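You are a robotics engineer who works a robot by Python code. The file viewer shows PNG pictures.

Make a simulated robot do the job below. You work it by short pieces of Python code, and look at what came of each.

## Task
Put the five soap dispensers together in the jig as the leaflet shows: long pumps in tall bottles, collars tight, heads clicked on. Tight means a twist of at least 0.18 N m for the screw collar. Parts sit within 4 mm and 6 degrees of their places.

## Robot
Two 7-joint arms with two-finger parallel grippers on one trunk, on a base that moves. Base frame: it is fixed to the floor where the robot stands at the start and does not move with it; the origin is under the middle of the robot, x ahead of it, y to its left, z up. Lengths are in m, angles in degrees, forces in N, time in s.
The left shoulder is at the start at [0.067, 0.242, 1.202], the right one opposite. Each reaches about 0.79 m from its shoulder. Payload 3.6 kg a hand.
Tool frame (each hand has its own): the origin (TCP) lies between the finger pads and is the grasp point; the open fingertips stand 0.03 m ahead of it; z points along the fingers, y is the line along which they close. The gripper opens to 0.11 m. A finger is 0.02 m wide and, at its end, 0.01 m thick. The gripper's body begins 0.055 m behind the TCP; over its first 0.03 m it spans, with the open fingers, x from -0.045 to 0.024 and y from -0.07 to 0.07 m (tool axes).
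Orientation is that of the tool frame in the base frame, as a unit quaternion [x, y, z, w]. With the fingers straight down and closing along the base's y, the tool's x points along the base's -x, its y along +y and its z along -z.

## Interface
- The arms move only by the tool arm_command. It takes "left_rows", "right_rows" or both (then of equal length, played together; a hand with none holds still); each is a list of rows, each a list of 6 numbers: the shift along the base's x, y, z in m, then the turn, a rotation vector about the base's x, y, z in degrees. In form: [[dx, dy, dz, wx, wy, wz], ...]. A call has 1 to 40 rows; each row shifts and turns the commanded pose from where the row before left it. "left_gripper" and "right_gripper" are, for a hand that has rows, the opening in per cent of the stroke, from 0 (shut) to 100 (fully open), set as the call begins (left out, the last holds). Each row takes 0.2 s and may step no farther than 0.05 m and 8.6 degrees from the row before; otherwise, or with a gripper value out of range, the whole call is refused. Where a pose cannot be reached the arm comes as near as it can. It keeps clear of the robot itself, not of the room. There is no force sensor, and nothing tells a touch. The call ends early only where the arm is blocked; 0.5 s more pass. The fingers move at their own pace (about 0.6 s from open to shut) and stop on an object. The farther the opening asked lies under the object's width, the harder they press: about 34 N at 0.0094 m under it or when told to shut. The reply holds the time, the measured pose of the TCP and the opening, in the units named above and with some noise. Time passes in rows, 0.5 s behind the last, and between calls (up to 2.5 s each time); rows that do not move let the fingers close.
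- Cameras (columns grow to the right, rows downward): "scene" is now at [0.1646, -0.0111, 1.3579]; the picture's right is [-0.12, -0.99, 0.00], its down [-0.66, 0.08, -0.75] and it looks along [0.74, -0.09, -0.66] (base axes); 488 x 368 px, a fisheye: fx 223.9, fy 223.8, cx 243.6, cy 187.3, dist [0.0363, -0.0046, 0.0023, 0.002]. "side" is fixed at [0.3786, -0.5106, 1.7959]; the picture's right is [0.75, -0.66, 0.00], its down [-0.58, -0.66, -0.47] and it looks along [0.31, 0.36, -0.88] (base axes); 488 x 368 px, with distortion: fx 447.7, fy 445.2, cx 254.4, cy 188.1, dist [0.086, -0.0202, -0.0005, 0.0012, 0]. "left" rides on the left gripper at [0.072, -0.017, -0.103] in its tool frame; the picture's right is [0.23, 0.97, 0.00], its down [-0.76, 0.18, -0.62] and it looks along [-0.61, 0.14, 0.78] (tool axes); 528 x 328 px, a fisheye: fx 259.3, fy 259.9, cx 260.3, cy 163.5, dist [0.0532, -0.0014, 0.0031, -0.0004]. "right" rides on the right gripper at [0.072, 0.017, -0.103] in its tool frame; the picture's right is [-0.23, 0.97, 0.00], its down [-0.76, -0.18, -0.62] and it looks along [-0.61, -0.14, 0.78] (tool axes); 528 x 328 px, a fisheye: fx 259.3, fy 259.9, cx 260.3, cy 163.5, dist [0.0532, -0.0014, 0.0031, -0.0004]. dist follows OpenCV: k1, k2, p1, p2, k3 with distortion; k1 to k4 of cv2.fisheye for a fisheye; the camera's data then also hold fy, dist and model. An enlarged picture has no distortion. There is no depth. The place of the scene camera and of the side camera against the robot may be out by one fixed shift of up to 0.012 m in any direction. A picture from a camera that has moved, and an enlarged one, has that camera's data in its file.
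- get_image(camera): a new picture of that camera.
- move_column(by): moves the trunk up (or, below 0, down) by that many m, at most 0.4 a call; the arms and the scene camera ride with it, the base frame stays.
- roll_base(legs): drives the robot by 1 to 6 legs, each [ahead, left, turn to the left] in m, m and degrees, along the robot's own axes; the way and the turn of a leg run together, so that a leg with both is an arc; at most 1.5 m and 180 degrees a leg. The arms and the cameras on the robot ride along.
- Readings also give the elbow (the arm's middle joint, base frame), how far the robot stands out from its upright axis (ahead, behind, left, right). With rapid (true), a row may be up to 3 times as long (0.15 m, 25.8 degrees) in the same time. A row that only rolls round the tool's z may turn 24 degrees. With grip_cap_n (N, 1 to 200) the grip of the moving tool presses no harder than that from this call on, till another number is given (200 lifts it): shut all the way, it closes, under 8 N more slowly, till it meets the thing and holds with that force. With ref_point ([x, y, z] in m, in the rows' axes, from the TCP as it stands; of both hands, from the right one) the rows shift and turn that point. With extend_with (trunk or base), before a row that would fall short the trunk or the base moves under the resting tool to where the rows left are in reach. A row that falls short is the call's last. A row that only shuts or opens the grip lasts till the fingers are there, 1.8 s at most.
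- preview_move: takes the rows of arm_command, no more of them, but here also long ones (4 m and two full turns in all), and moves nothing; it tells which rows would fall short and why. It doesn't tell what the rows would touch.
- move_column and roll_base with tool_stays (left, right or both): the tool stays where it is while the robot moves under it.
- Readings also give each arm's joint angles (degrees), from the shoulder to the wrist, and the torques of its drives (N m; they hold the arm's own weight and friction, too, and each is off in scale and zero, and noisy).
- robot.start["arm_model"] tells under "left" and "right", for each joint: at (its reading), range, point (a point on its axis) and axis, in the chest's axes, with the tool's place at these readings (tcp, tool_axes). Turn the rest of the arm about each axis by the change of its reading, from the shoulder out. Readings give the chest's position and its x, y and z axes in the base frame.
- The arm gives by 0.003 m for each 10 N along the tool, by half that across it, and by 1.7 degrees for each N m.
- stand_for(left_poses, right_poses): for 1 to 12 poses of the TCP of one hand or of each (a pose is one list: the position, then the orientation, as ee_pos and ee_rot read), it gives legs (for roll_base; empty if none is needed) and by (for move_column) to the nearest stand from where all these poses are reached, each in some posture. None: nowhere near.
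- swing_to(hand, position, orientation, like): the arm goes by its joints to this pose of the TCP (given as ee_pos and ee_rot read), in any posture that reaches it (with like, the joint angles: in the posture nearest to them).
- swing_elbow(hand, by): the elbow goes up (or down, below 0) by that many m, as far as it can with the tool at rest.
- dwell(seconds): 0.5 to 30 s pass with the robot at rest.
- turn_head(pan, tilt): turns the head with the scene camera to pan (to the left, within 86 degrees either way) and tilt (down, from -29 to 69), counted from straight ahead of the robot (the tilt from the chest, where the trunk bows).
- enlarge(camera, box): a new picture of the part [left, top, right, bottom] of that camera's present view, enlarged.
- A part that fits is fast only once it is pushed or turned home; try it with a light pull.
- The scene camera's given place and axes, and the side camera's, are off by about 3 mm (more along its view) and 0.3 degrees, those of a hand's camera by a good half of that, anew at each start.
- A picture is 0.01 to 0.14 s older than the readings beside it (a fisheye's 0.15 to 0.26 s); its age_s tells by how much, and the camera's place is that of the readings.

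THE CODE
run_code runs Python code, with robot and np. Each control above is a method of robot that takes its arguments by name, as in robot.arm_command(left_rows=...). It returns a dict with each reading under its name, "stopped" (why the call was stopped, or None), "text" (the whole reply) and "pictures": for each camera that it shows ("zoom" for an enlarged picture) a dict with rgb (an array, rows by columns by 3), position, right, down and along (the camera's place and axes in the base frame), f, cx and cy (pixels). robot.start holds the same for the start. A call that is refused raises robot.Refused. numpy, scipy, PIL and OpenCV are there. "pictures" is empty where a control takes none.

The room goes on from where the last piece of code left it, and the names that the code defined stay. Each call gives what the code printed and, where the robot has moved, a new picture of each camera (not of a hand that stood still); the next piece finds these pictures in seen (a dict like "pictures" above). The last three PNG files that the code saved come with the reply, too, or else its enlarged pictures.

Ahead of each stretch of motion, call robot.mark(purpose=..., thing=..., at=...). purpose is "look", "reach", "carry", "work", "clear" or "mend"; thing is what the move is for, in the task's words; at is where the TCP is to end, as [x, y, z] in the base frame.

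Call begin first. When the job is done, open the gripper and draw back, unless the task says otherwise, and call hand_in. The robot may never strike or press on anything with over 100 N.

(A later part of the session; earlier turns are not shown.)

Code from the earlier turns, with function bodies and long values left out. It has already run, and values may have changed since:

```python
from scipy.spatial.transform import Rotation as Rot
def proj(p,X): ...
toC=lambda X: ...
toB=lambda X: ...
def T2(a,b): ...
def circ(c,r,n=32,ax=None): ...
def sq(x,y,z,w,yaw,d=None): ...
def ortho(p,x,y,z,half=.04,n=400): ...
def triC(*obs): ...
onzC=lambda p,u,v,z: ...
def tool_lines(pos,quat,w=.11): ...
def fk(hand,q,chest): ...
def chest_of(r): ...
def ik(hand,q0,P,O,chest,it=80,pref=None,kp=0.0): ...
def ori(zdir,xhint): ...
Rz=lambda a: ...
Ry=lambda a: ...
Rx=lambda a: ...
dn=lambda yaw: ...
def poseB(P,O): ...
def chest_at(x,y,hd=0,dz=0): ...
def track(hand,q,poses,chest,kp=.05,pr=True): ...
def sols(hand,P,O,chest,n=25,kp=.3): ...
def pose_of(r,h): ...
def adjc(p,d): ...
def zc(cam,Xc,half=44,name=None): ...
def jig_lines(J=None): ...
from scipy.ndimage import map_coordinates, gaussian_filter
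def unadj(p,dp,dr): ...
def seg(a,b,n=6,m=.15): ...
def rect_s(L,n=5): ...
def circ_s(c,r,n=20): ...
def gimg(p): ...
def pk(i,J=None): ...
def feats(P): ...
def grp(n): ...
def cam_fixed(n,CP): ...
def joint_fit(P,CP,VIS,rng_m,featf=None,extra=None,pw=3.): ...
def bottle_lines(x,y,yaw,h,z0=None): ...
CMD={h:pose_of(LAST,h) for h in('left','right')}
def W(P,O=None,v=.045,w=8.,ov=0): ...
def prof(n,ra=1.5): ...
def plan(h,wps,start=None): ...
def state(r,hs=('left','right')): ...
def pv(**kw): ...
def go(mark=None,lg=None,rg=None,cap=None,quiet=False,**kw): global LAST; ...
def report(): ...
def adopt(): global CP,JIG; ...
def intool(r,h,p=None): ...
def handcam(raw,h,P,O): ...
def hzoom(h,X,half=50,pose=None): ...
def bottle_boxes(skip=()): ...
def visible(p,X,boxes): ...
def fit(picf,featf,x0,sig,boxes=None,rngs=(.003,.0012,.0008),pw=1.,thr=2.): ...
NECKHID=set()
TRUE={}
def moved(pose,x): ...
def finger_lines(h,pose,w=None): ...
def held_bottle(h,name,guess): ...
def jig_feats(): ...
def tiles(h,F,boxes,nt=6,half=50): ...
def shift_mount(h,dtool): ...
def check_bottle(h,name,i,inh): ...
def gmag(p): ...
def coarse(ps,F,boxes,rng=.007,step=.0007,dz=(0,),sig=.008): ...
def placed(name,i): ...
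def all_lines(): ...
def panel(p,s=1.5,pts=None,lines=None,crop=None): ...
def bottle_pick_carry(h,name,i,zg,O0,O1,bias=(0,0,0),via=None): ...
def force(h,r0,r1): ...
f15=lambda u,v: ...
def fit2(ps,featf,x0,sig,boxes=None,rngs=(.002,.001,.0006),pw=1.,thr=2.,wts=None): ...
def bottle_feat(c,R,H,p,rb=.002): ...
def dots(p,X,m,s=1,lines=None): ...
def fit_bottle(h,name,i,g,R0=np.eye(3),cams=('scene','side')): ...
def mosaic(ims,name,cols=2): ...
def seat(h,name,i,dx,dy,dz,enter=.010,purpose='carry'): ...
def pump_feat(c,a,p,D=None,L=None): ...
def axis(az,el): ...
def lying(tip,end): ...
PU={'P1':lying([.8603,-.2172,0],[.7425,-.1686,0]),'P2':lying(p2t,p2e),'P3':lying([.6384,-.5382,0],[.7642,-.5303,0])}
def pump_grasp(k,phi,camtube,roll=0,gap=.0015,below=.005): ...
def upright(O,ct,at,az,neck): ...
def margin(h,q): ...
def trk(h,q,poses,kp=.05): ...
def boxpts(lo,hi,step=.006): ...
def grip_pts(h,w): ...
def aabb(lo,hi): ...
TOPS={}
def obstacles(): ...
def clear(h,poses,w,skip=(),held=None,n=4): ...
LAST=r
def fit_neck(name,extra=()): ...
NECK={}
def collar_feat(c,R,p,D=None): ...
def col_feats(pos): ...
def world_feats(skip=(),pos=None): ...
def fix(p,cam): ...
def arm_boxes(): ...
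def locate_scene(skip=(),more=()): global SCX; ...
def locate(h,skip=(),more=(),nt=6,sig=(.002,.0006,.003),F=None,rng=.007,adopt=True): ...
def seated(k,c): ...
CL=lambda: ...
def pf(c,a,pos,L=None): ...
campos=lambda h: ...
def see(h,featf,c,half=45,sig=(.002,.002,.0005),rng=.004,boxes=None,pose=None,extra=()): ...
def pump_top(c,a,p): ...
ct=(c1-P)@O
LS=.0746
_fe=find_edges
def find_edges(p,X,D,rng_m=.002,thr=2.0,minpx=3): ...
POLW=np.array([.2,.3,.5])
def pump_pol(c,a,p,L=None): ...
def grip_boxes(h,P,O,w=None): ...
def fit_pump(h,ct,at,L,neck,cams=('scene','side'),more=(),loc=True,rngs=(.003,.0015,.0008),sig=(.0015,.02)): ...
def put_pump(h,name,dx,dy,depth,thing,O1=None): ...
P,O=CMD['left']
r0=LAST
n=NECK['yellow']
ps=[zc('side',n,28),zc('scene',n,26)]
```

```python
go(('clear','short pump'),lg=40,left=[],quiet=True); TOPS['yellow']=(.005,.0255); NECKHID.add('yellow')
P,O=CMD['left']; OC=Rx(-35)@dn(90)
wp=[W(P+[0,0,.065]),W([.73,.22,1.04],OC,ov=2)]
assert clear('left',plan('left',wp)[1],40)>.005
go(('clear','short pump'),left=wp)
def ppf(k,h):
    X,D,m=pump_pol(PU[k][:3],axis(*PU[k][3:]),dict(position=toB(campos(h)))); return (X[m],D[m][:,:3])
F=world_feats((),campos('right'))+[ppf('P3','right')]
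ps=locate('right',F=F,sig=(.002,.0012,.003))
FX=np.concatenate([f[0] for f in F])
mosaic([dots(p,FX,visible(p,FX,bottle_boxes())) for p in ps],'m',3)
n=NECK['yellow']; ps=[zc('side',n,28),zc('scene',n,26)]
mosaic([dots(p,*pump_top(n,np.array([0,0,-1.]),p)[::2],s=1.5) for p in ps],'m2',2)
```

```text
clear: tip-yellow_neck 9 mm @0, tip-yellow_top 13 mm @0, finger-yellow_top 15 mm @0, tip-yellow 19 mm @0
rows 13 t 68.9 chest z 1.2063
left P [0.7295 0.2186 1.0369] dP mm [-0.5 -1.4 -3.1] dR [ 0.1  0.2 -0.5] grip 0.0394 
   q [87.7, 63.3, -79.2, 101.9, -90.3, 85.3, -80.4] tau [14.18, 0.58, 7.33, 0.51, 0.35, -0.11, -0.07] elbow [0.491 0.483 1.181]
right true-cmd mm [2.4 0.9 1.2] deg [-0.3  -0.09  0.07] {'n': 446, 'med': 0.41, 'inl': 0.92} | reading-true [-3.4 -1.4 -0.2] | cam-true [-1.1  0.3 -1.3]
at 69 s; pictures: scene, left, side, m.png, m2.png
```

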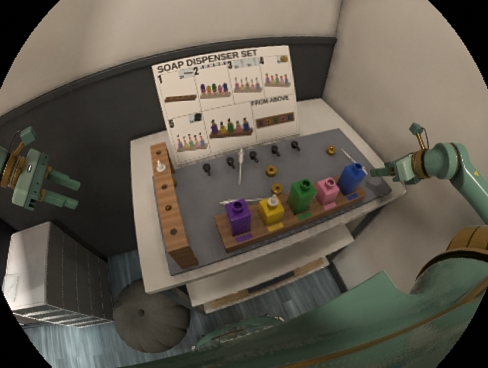

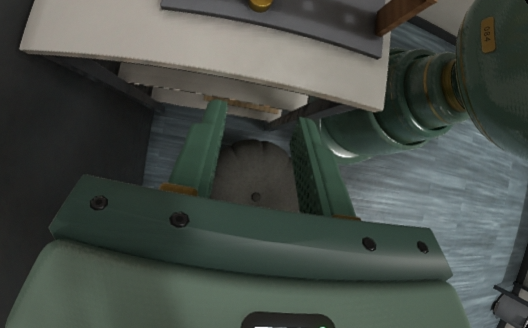

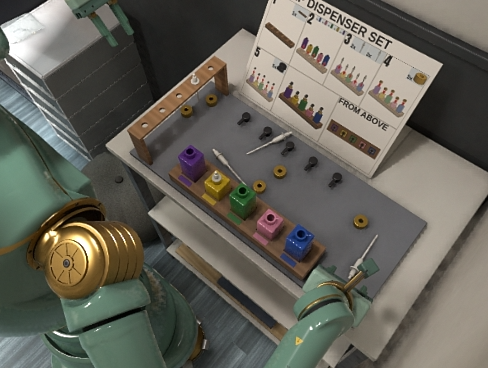

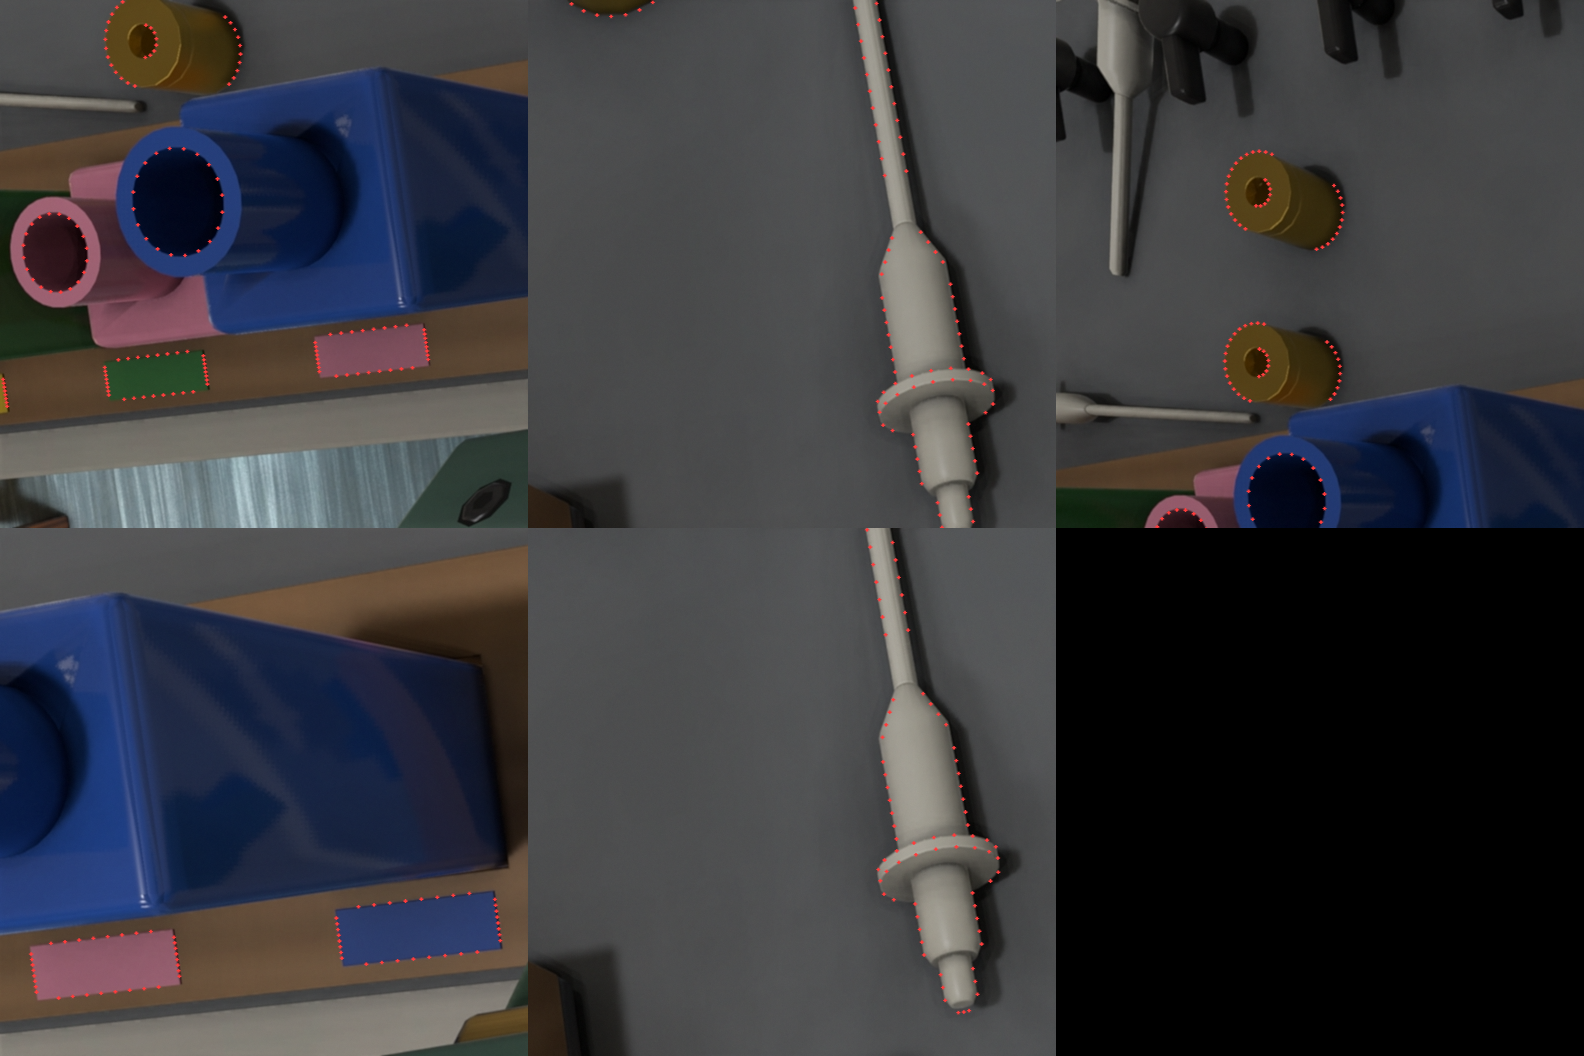

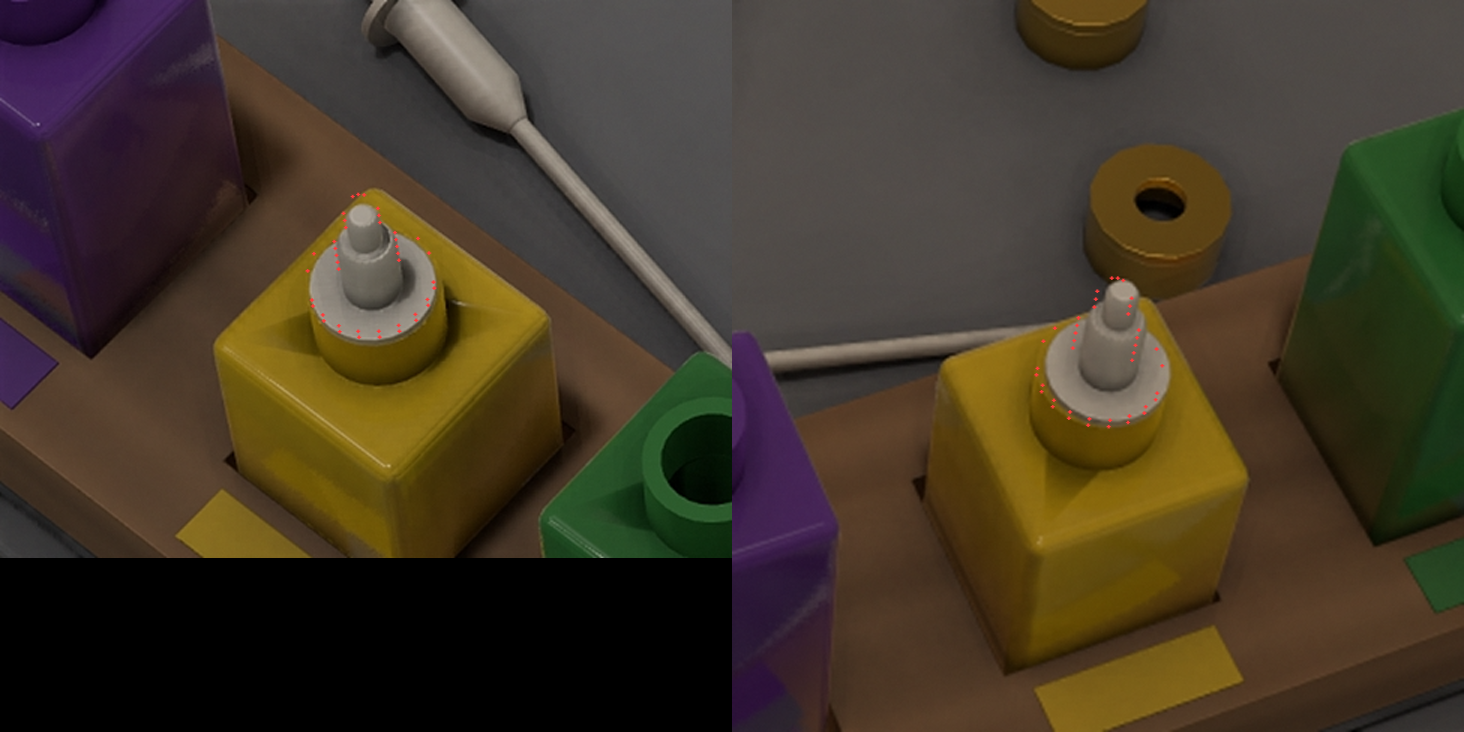

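```python
G3=pump_grasp('P3',48,True,gap=.0012,below=.009); P,O,ct,at=G3
go(('reach','long pump'),rg=26,right=[W(P,O,v=.02)])
def check_lying(h,k):
    c=PU[k][:3]; a=axis(*PU[k][3:]); P,O=CMD[h]
    dx,im=see(h,lambda x,p:pump_feat(c+x,a,p),c,half=55,sig=(.002,.002,.001))
    ims=[im]+[panel(zc(cam,c,26),1,lines=finger_lines(h,(P-dx,O))) for cam in('side','scene')]
    ims.append(panel(handcam(hzoom(h,c-a*.005,44),h,P,O),1,lines=finger_lines(h,(P,O))))
    mosaic(ims,'m',2); print('pump in tool',(c+dx-P)@O); return dx
dx=check_lying('right','P3')
```

```text
rows 5 t 70.2 chest z 1.2074
right P [ 0.6308 -0.5394  0.8968] dP mm [-2.7 -1.4 -0.6] dR [-0.4  0.3  0.2] grip 0.0257 
   q [133.3, 114.3, -143.7, 113.2, -127.5, 47.3, -6.5] tau [3.3, -7.84, 6.8, 2.14, -0.05, -0.6, -0.09] elbow [ 0.234 -0.553  1.123]
seen shift mm [ 0.5 -0.1  0.4] [(59, 0.42)]
pump in tool [0.0101 0.0002 0.0354]
at 70 s; pictures: scene, right, side, m.png
```

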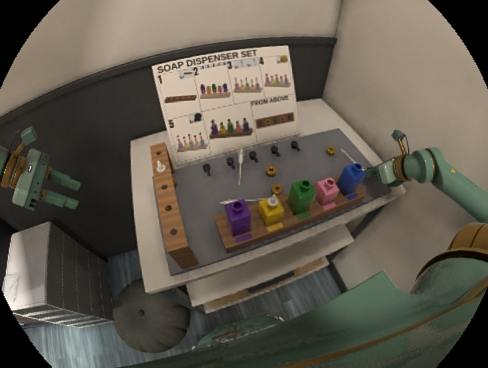

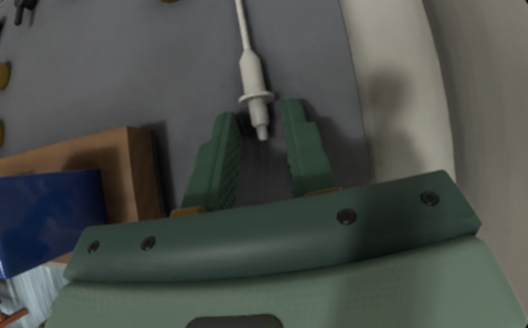

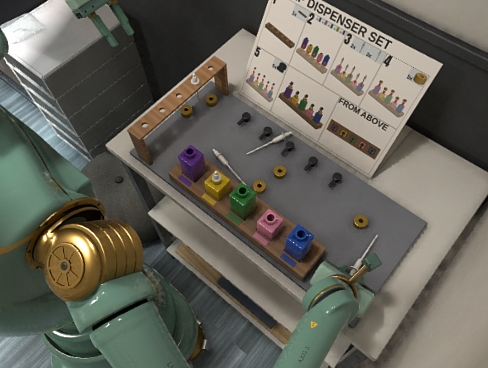

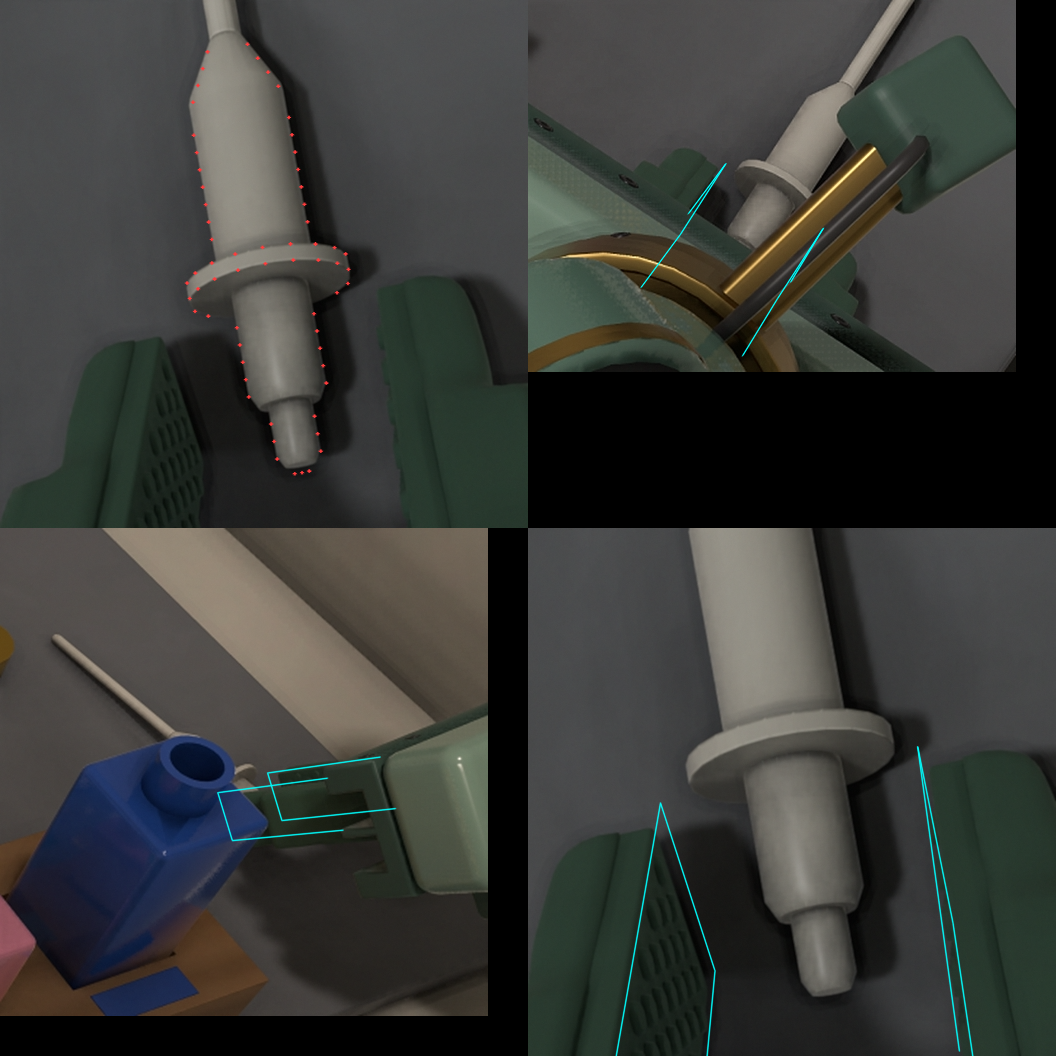

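```python
P,O=CMD['right']; a=axis(*PU['P3'][3:]); c=PU['P3'][:3]+dx
go(('reach','long pump'),right=[W(P+a*.0025+[0,0,-.0008])],quiet=True)
r=go(rg=3,right=[]); 
P,O=CMD['right']
dx,im=see('right',lambda x,p:pump_feat(c+x,a,p),c,half=55,sig=(.002,.002,.001)); ct=(c+dx-P)@O; at=a@O; print(ct,at)
mosaic([im],'m',1)
LL_=.102
def held_pump(ct,at,L): return np.r_[ct+np.outer(np.linspace(0,L,14),at),circ(ct,.0105,12,ax=at)]
for az in(105,90):
    P1_,O1=upright(O,ct,at,az,NECK['purple']+[0,0,LL_+.008])
    wp=[W(P+[0,0,.16]),W(P1_+[0,0,.012],O1,ov=2),W(P1_,v=.012)]
    rows,poses=plan('right',wp); print(az,len(rows),P1_)
    clear('right',poses[1:],10,held=held_pump(ct,at,LL_)); clear('right',[(P1_,O1),(P1_-[0,0,LL_+.008],O1)],10,n=5)
    pv(right=wp+[W(P1_-[0,0,.11])])
```

```text
rows 1 t 71.9 chest z 1.2065
right P [ 0.6328 -0.5382  0.896 ] dP mm [-3.2 -0.4 -0.4] dR [-0.3  0.4  0.1] grip 0.009 
   q [132.3, 113.0, -143.6, 113.0, -127.1, 46.0, -5.0] tau [3.51, -7.8, 6.37, 2.26, -0.09, -0.47, -0.06] elbow [ 0.239 -0.557  1.127]
seen shift mm [ 0.2 -0.2  1. ] [(40, 0.74)]
[0.0095 0.0004 0.0324] [ 0.7431 -0.      0.6691]
105 21 [ 0.6185 -0.1358  1.1224]
clear: held-purple_neck 8 mm @20, held-mat 16 mm @0, tip-mat 17 mm @0, held-yellow_top 23 mm @15
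clear: tip-purple_neck 1 mm @1, tip-purple 17 mm @1, finger-purple_neck 21 mm @1, cam-green_neck 25 mm @1, finger-purple 34 mm @1
every row is in reach
90 22 [ 0.6139 -0.1365  1.1224]
clear: held-purple_neck 8 mm @21, held-mat 16 mm @0, tip-mat 17 mm @0, held-yellow_top 21 mm @16
clear: tip-purple_neck 1 mm @1, tip-purple 17 mm @1, cam-green_neck 21 mm @1, finger-purple_neck 22 mm @1, finger-purple 34 mm @1
every row is in reach
at 72 s; pictures: scene, right, side, m.png
```

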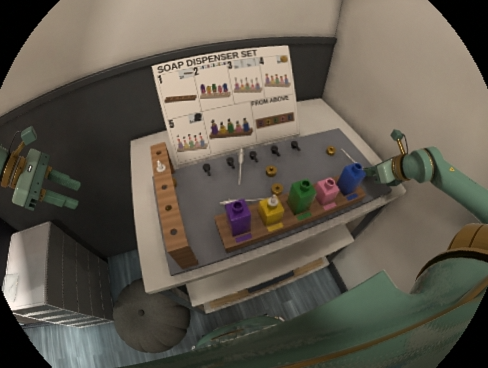

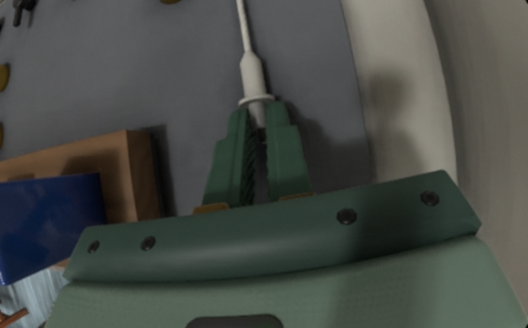

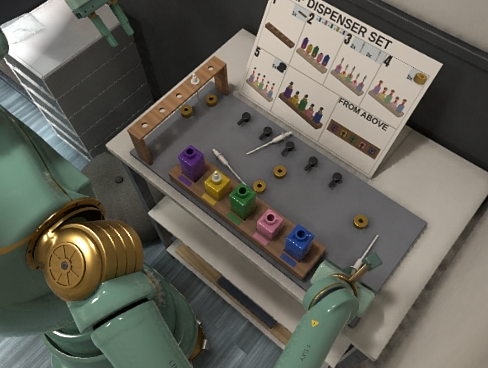

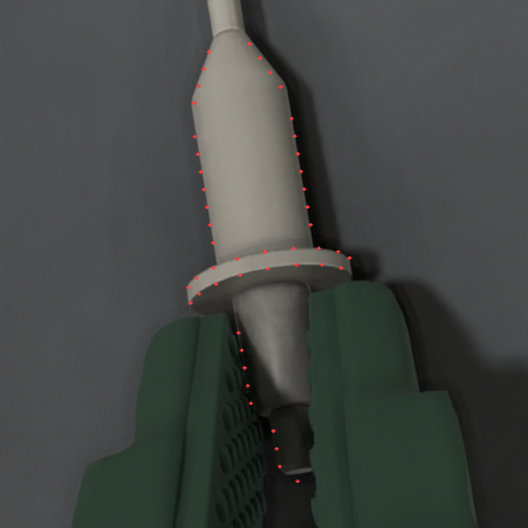

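```python
ct[1]=0
P1_,O1=upright(O,ct,at,105,NECK['purple']+[0,0,LL_+.008])
wp=[W(P+[0,0,.16]),W(P1_+[0,0,.012],O1,ov=2),W(P1_,v=.012)]
go(('carry','long pump'),right=wp)
c,a=fit_pump('right',ct,at,LL_,NECK['purple'])
```

```text
rows 21 t 76.5 chest z 1.2066
right P [ 0.615  -0.1369  1.12  ] dP mm [-3.1 -1.  -2.4] dR [ 0.3 -0.1  0.3] grip 0.009 
   q [105.5, 59.0, -91.2, 122.9, -66.4, 68.3, 109.6] tau [11.78, -1.71, 6.65, -0.94, 0.33, -0.21, -0.05] elbow [ 0.496 -0.516  1.23 ]
right true-cmd mm [-3.3  0.1 -0.2] deg [ 0.22 -0.01  0.2 ] {'n': 76, 'med': 0.26, 'inl': 0.97} | reading-true [ 0.2 -1.1 -2.2] | cam-true [ 0.5 -0.8 -4.9]
scene [-0.3 -0.1 -0.2] [ 0.1  -0.04 -0.02] {'n': 596, 'med': 0.18, 'inl': 0.99}
flange-neck mm [ -3.9   1.6 109.3] end-neck mm [-2.9  3.2  7.3] shift [-0.6  1.4 -0.6] tilt [0.6 0.9] [(56, 1.15), (34, 1.01), (38, 1.13)]
at 76 s; pictures: scene, right, side, m.png
```

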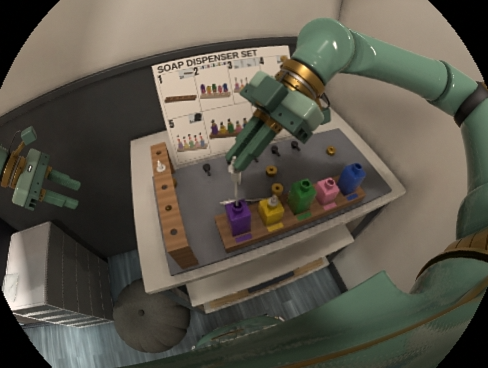

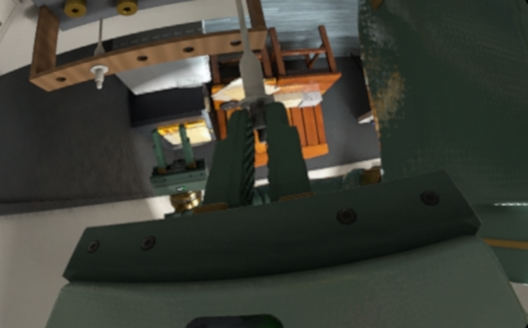

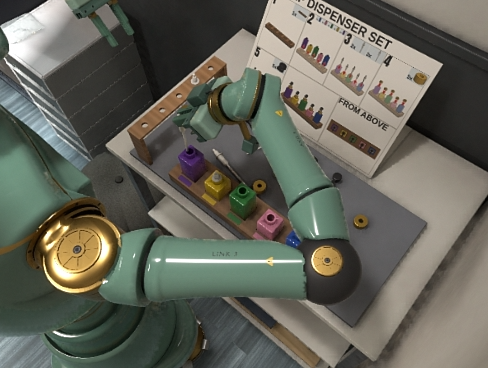

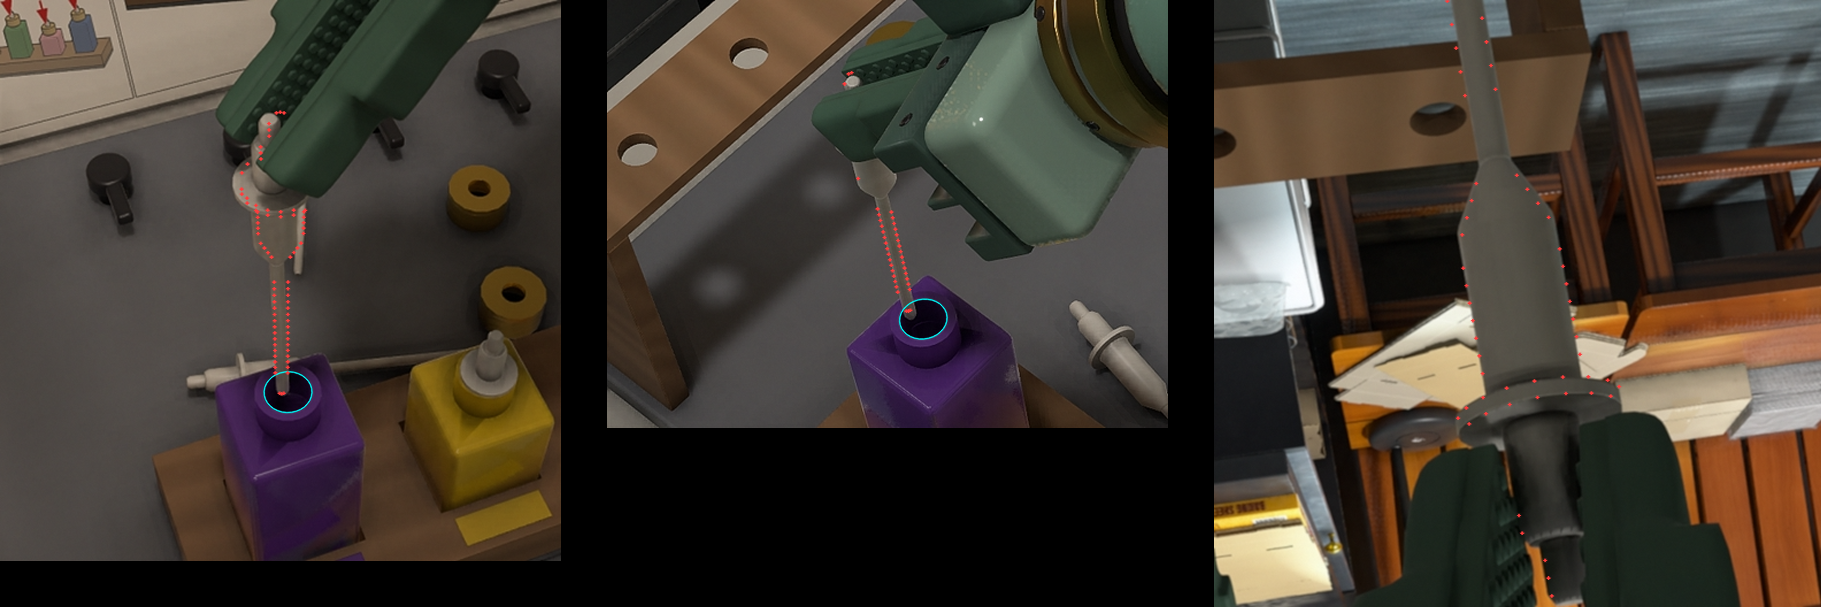

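```python
def coarse3(ps,featf,boxes,rng=.006,step=.0006,sig=.01):
    g=np.arange(-rng,rng+1e-9,step); S=np.stack(np.meshgrid(g,g,g,indexing='ij'),-1).reshape(-1,3); tot=np.zeros(len(S))
    for p in ps:
        X,D,m=featf(p); N=D[:,3:] if D.shape[1]>3 else 0*D; D=D[:,:3]; H,W_=p['rgb'].shape[:2]
        ok=m&visible(p,X,boxes); 
        if not ok.any(): continue
        X,D,N=X[ok],D[ok],N[ok]; q=proj(p,toB(X)); t=proj(p,toB(X+D*.001))-q; t/=np.linalg.norm(t,axis=1)[:,None]+1e-9; nx,ny=-t[:,1],t[:,0]
        sg=np.sign(((proj(p,toB(X+N*.001))-q)*np.c_[nx,ny]).sum(1))
        J=np.stack([(proj(p,toB(X+e*.001))-q)/.001 for e in np.eye(3)],-1)
        Q=q[None]+np.einsum('nij,sj->sni',J,S); u=np.round(Q[...,0]).astype(int); v=np.round(Q[...,1]).astype(int)
        ins=(u>=0)&(u<W_)&(v>=0)&(v<H); u=np.clip(u,0,W_-1); v=np.clip(v,0,H-1)
        lum=gaussian_filter(gimg(p)@POLW,1.); gy,gx=np.gradient(lum); e=gx[v,u]*nx+gy[v,u]*ny
        e=np.where(sg==0,np.abs(e),e*sg); tot+=(np.clip(e,-2,4)*ins).sum(1)
    return S[np.argmax(tot*np.exp(-.25*(np.linalg.norm(S,axis=1)/sig)**2))]
def fit_pump(h,ct,at,L,neck,cams=('scene','side'),more=(),loc=False):
    P,O=CMD[h]; c=P+O@ct; a=O@at
    hb=[(c+a*(L-.026)/2,ori(a,[1,0,0.1]),np.array([.012,.012,(L+.026)/2]))]
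    if loc:
        try: locate(h,more=hb)
        except Exception as e: print('no locate',e)
    if 'scene' in cams: locate_scene(more=hb)
    P,O=CMD[h]; c=P+O@ct; u=np.cross(a,[1,0,0]); u/=np.linalg.norm(u); v=np.cross(a,u)
    ps=[zc(k,c+a*L*.4,44 if k=='side' else 50) for k in cams]
    bx=arm_boxes()+bottle_boxes()+list(more)
    s=coarse3(ps,lambda p:pump_pol(c,a,p,L),bx)
    ff=lambda x,p:pump_pol(c+x[:3],a+u*x[3]+v*x[4],p,L=L)
    x,info=fit2(ps,ff,np.r_[s,0,0],[.001]*3+[.02]*2,boxes=bx,rngs=(.002,.0012,.0008))
    c1=c+x[:3]; a1=a+u*x[3]+v*x[4]; a1/=np.linalg.norm(a1)
    print('flange-neck mm',np.round((c1-neck)*1000,1),'end-neck mm',np.round((c1+a1*L-neck)*1000,1),'coarse',np.round(s*1000,1),'shift',np.round(x[:3]*1000,1),'tilt',np.round(np.degrees(a1[:2]),1),info)
    mosaic([dots(p,ff(x,p)[0],ff(x,p)[2]&visible(p,ff(x,p)[0],bx),s=1.8,lines=[circ(neck,.008)]) for p in ps],'m',2)
    return c1,a1
c,a=fit_pump('right',ct,at,LL_,NECK['purple'])
```

```text
scene [-0.3 -0.2 -0.2] [ 0.09 -0.03 -0.02] {'n': 582, 'med': 0.18, 'inl': 0.99}
flange-neck mm [ -2.5   3.4 108.4] end-neck mm [-3.1  2.7  6.4] coarse [ 0.6  3.  -1.2] shift [ 0.8  3.3 -1.5] tilt [-0.4 -0.4] [(74, 0.52), (30, 0.76)]
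at 76 s; pictures: m.png
```

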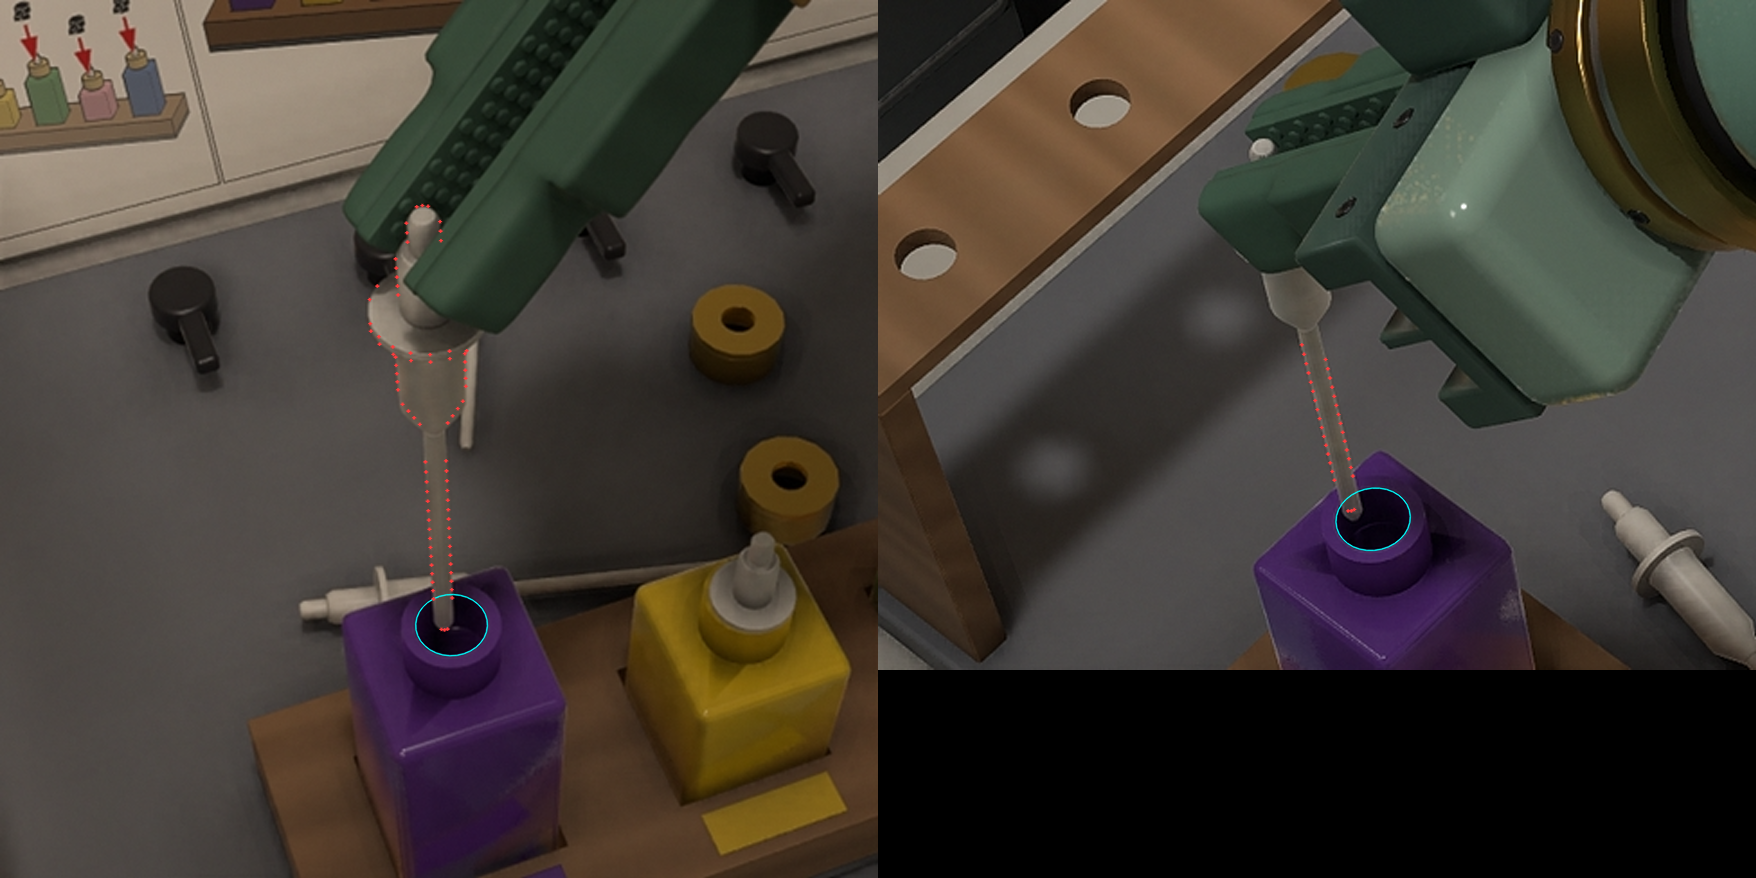

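```python
def feed(h,name,c,a,L,thing,stop=.038,level=True):
    P,O=CMD[h]; n=NECK[name]; ct=(c-P)@O; at=a@O
    O1=Rot.align_vectors([[0,0,-1.]],[a])[0].as_matrix()@O if level else O
    hz=c[2]-n[2]
    go(('carry',thing),quiet=True,**{h:[W(n+[0,0,hz-.008]-O1@ct,O1,v=.012),W(n+[0,0,stop]-O1@ct,v=.025,ov=1)]})
    return (ct,at)+fit_pump(h,ct,at,L,n)
ct,at,c,a=feed('right','purple',c+[.0005,0,-.001],a,LL_,'long pump')
```

```text
scene [ 0.1 -0.4  0.2] [ 0.08 -0.03 -0.  ] {'n': 512, 'med': 0.18, 'inl': 1.0}
flange-neck mm [-0.2 -1.1 39. ] end-neck mm [ -3.1   0.3 -63. ] coarse [-0.  -1.2  1.2] shift [-0.2 -1.1  1. ] tilt [-1.7  0.8] [(41, 0.62)]
at 78 s; pictures: scene, right, side, m.png
```

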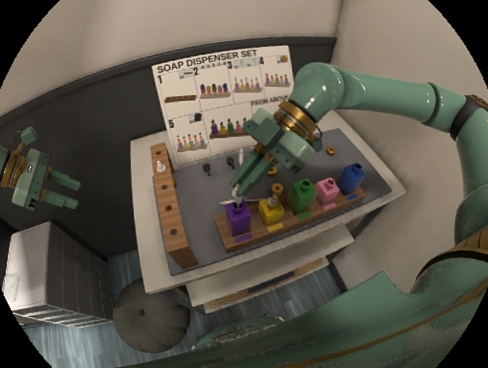

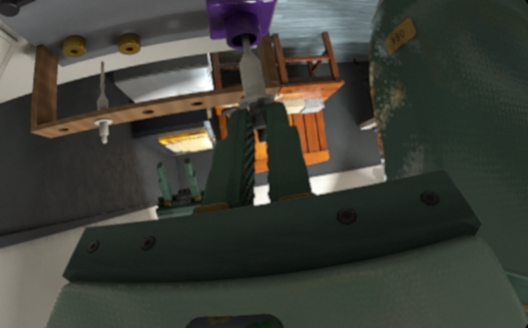

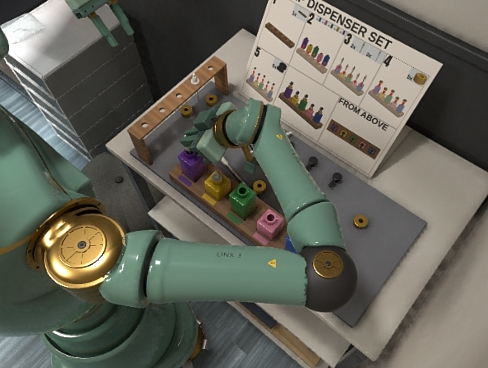

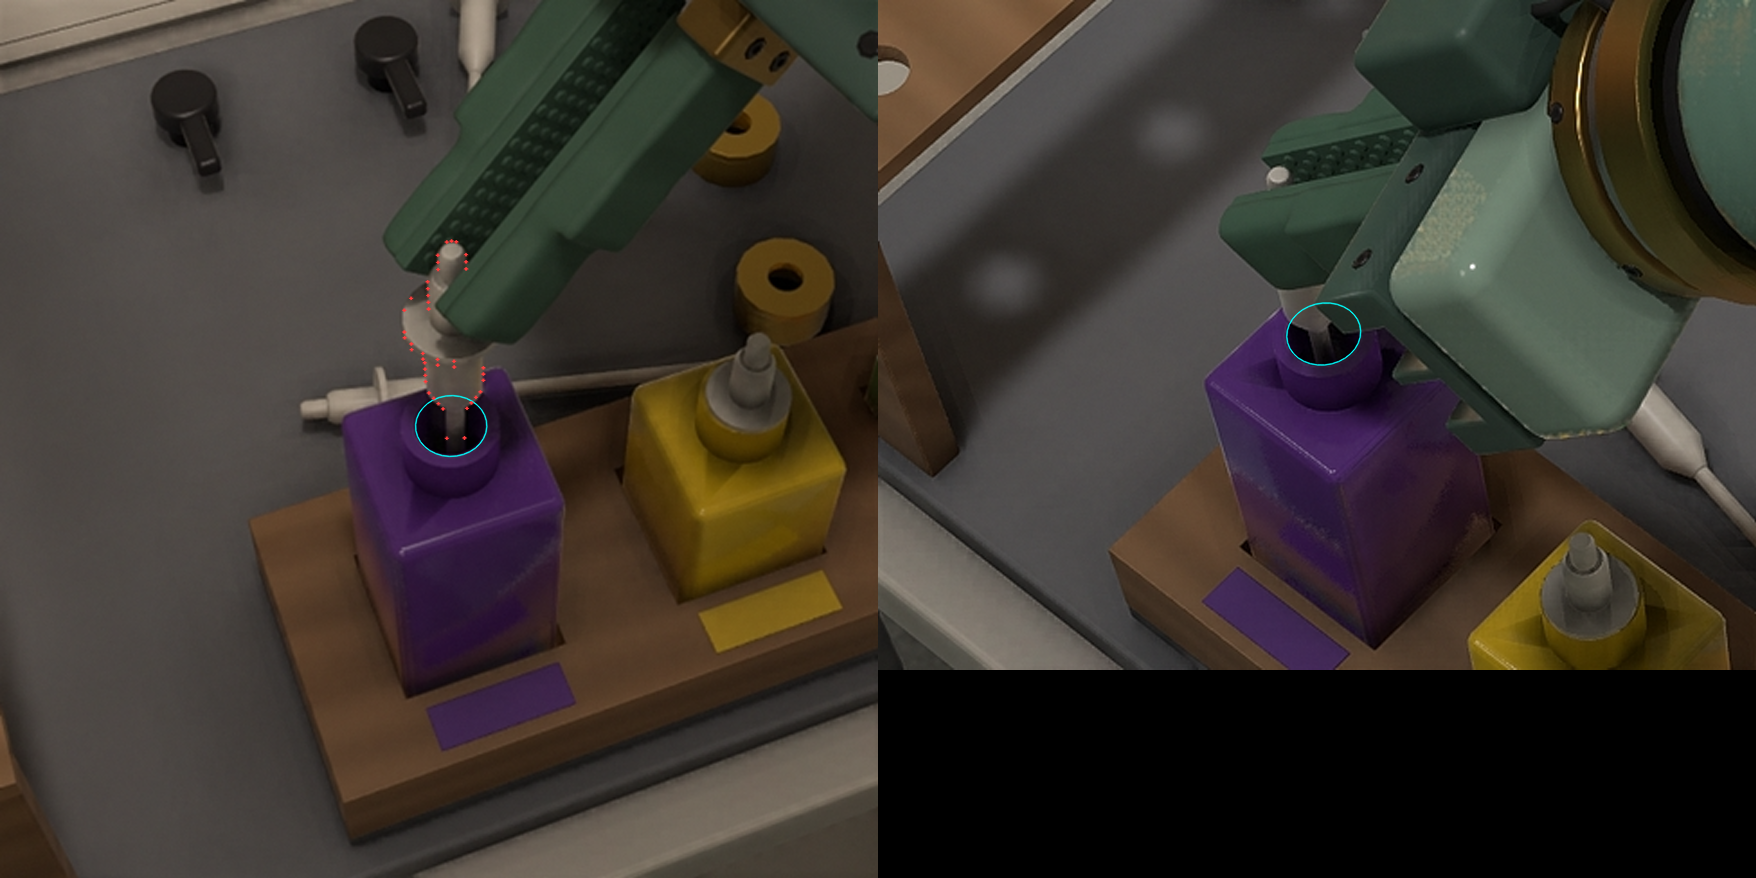

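```python
def rest(h,name,dx,dy,depth,thing):
    P,O=CMD[h]; r0=LAST
    go(('carry',thing),**{h:[W(P+[dx,dy,-.008],v=.01),W(P+[dx,dy,-depth+.008],v=.014,ov=1),W(P+[dx,dy,-depth],v=.006)]})
    print('moved',pose_of(LAST,h)[0]-pose_of(r0,h)[0],'F',force(h,r0,LAST))
    n=NECK[name]; ps=[zc('side',n,28),zc('scene',n,26)]
    r=hzoom(h,n,44)
    mosaic([dots(p,*pump_top(n,np.array([0,0,-1.]),p)[::2],s=1.15) for p in ps]+([panel(handcam(r,h,*CMD[h]),1.15)] if r else []),'m',3)
rest('right','purple',0,.0013,.0395,'long pump')
```

```text
rows 4 t 78.7 chest z 1.2067
right P [ 0.6177 -0.1368  1.0132] dP mm [ 1.1  1.2 -0. ] dR [ 0.4 -0.3  0.3] grip 0.009 
   q [92.5, 58.6, -97.2, 121.7, -72.8, 57.5, 104.0] tau [10.07, -0.08, 4.79, 0.09, -0.33, -0.12, -0.13] elbow [ 0.499 -0.516  1.186]
moved [ 0.0009  0.0035 -0.037 ] F [-1.  -1.   6.4]
at 79 s; pictures: scene, right, side, m.png
```

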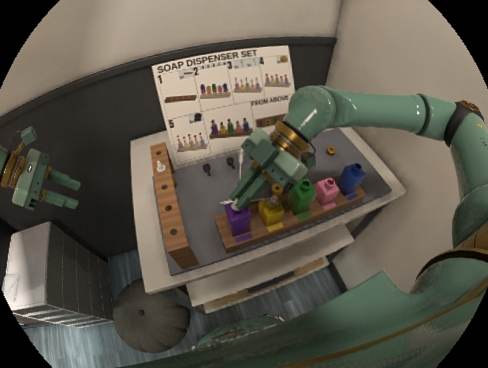

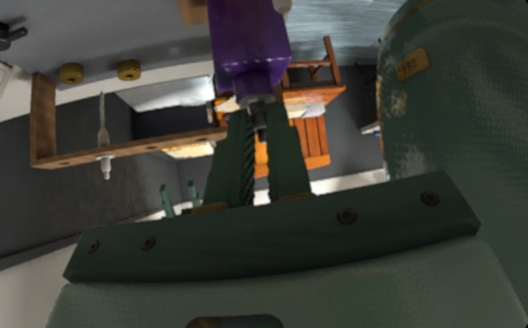

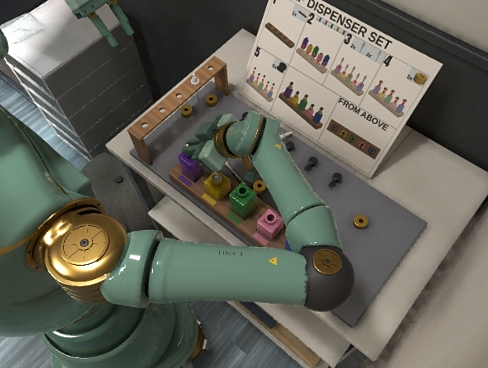

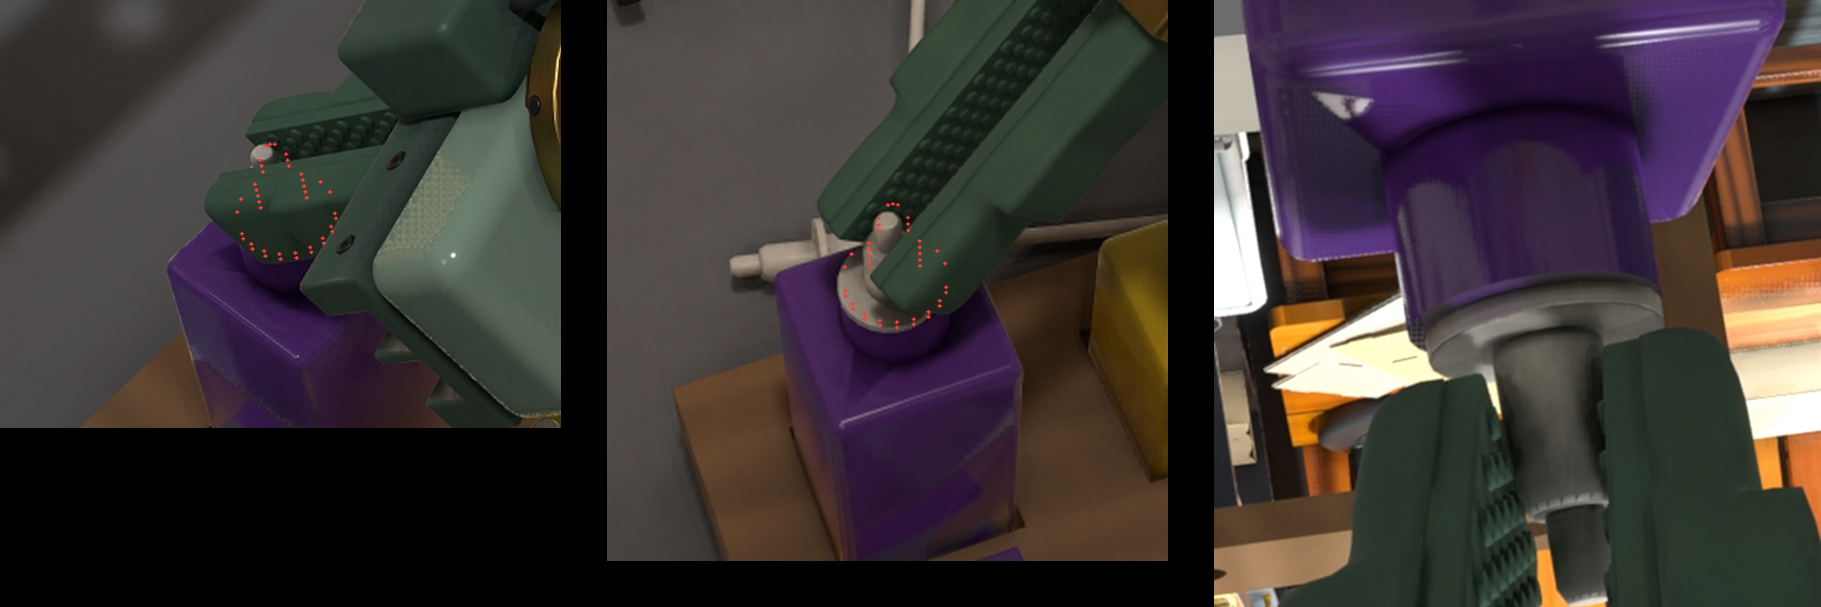

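```python
TOPS['purple']=(.005,.0255); NECKHID.add('purple')
def pump_grasp(k,phi,camtube,roll=0,gap=.0012,below=.005):
    c=PU[k][:3]; a=axis(*PU[k][3:]); n=np.cross([0,0,1.],a); n/=np.linalg.norm(n); d=np.cross(n,a); d*=-np.sign(d[2])
    d=Rot.from_rotvec(a*np.radians(roll)).as_matrix()@d
    ph=np.radians(phi); z=a*np.cos(ph)+d*np.sin(ph); xt=a*np.sin(ph)-d*np.cos(ph)
    O=ori(z,xt if camtube else -xt)
    corner=c+a*(-.002-gap)+d*(below-.018*np.cos(ph))
    P=corner-xt*.009-z*.0285
    return P,O,(c-P)@O,a@O
for phi,roll in[(65,0),(65,-6),(60,-6),(65,-10)]:
    P,O,ct,at=pump_grasp('P2',phi,True,roll=roll,below=.008); print(phi,roll,P,O[:,2])
    clear('right',[(P-O[:,2]*.02+[0,0,.04],O),(P,O)],24,n=5)
P,O,ct,at=G2=pump_grasp('P2',63,True,roll=-5,below=.008)
Pc,Oc=CMD['right']
wp=[W(Pc-Oc[:,2]*.02+[0,0,.045]),W(P+[.004,.012,.13],O,ov=1),W(P+[.002,.008,.045],ov=2)]
rows,poses=plan('right',wp); print(len(rows)); clear('right',poses,26,n=5); pv(right=wp+[W(P)])
print(trk('right',np.array(LAST['right_joint angles']),[(w['P'],w['O'] if w['O'] is not None else (Oc if i==0 else O)) for i,w in enumerate(wp)]))
for az in(75,65):
    P1_,O1=upright(O,ct,at,az,NECK['green']+[0,0,LL_+.008]); clear('right',[(P1_,O1),(P1_-[0,0,LL_+.008],O1)],10,n=5)
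```

```text
65 0 [ 0.6959 -0.1038  0.8977] [-0.0614 -0.3386 -0.9389]
clear: tip-mat 2 mm @1, rail-purple 5 mm @1, finger-jig 10 mm @1, house-purple 11 mm @1, bump-racktop 12 mm @1
65 -6 [ 0.6981 -0.1042  0.8975] [-0.1547 -0.3221 -0.934 ]
clear: tip-mat -0 mm @1, rail-purple 13 mm @1, finger-jig 13 mm @1, bump-racktop 14 mm @1, tip-jig 15 mm @1
60 -6 [ 0.6984 -0.1024  0.8972] [-0.165  -0.4021 -0.9006]
clear: tip-mat -0 mm @1, bump-racktop 5 mm @1, wrist-racktop 10 mm @1, finger-jig 14 mm @1, tip-jig 15 mm @1
65 -10 [ 0.6996 -0.1045  0.8973] [-0.2165 -0.3116 -0.9252]
clear: tip-mat -2 mm @1, tip-jig 15 mm @1, bump-racktop 16 mm @1, finger-jig 16 mm @1, rail-purple 19 mm @1
13
clear: tip-purple_neck 2 mm @0, tip-purple_top 5 mm @0, finger-purple_top 12 mm @0, tip-purple 18 mm @0, bump-racktop 18 mm @13
every row is in reach
([[98, 61, -92, 122, -70, 66, 105], [117, 6, -116, 86, -102, 111, 134], [106, 6, -117, 85, -109, 105, 139]], 22, np.float64(0.0), 61, 0)
clear: tip-green_neck 2 mm @1, finger-green_neck 16 mm @1, cam-blue 17 mm @1, tip-green 18 mm @1, cam-blue_neck 25 mm @1
clear: tip-green_neck 2 mm @1, finger-green_neck 15 mm @1, tip-green 18 mm @1, finger-green 28 mm @1, house-blue_neck 40 mm @1
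at 79 s; pictures: scene, side
```

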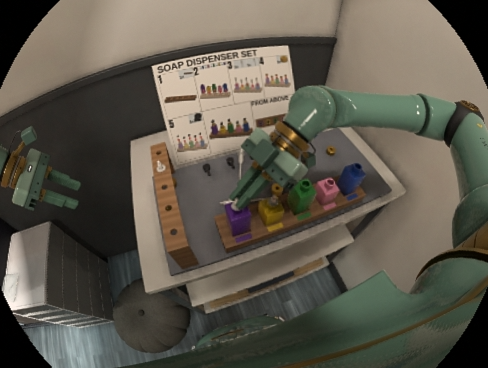

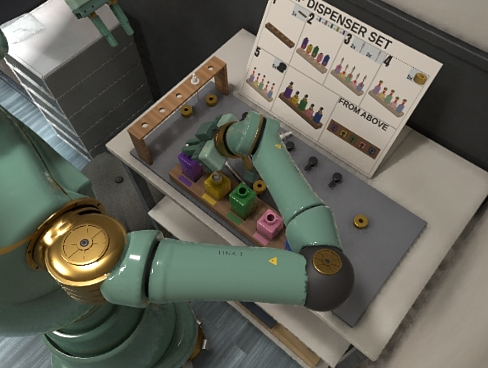

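```python
go(('clear','long pump'),rg=26,right=[],quiet=True)
P,O,ct,at=G2=pump_grasp('P2',66,True,roll=-4,below=.007)
wp=[W(Pc-Oc[:,2]*.02+[0,0,.045]),W(P+[.004,.012,.13],O,ov=1),W(P+[.002,.006,.04],ov=2)]
assert clear('right',plan('right',wp)[1][1:],26,n=5)>.004
go(('reach','long pump'),right=wp)
F=world_feats((),campos('right'))+[ppf('P2','right')]
ps=locate('right',F=F,sig=(.002,.0012,.003))
FX=np.concatenate([f[0] for f in F])
mosaic([dots(p,FX,visible(p,FX,bottle_boxes())) for p in ps],'m',3)
```

```text
clear: tip-purple_top 11 mm @0, tip-jig 22 mm @13, bump-racktop 23 mm @13, tip-purple_neck 31 mm @0, rail-purple_neck 32 mm @13
rows 14 t 82.6 chest z 1.2051
right P [ 0.6992 -0.1006  0.9371] dP mm [-0.2 -2.  -1.5] dR [0.3 0.5 0.3] grip 0.026 
   q [110.3, 6.0, -123.2, 88.2, -100.5, 94.4, 143.4] tau [16.22, 0.92, 5.8, -1.26, -0.12, 0.12, -0.05] elbow [ 0.624 -0.278  1.258]
right true-cmd mm [ 0.9 -1.4 -0.6] deg [0.26 0.47 0.3 ] {'n': 108, 'med': 0.52, 'inl': 0.82} | reading-true [-1.1 -0.7 -1. ] | cam-true [-1.   1.5 -1. ]
at 83 s; pictures: scene, right, side, m.png
```

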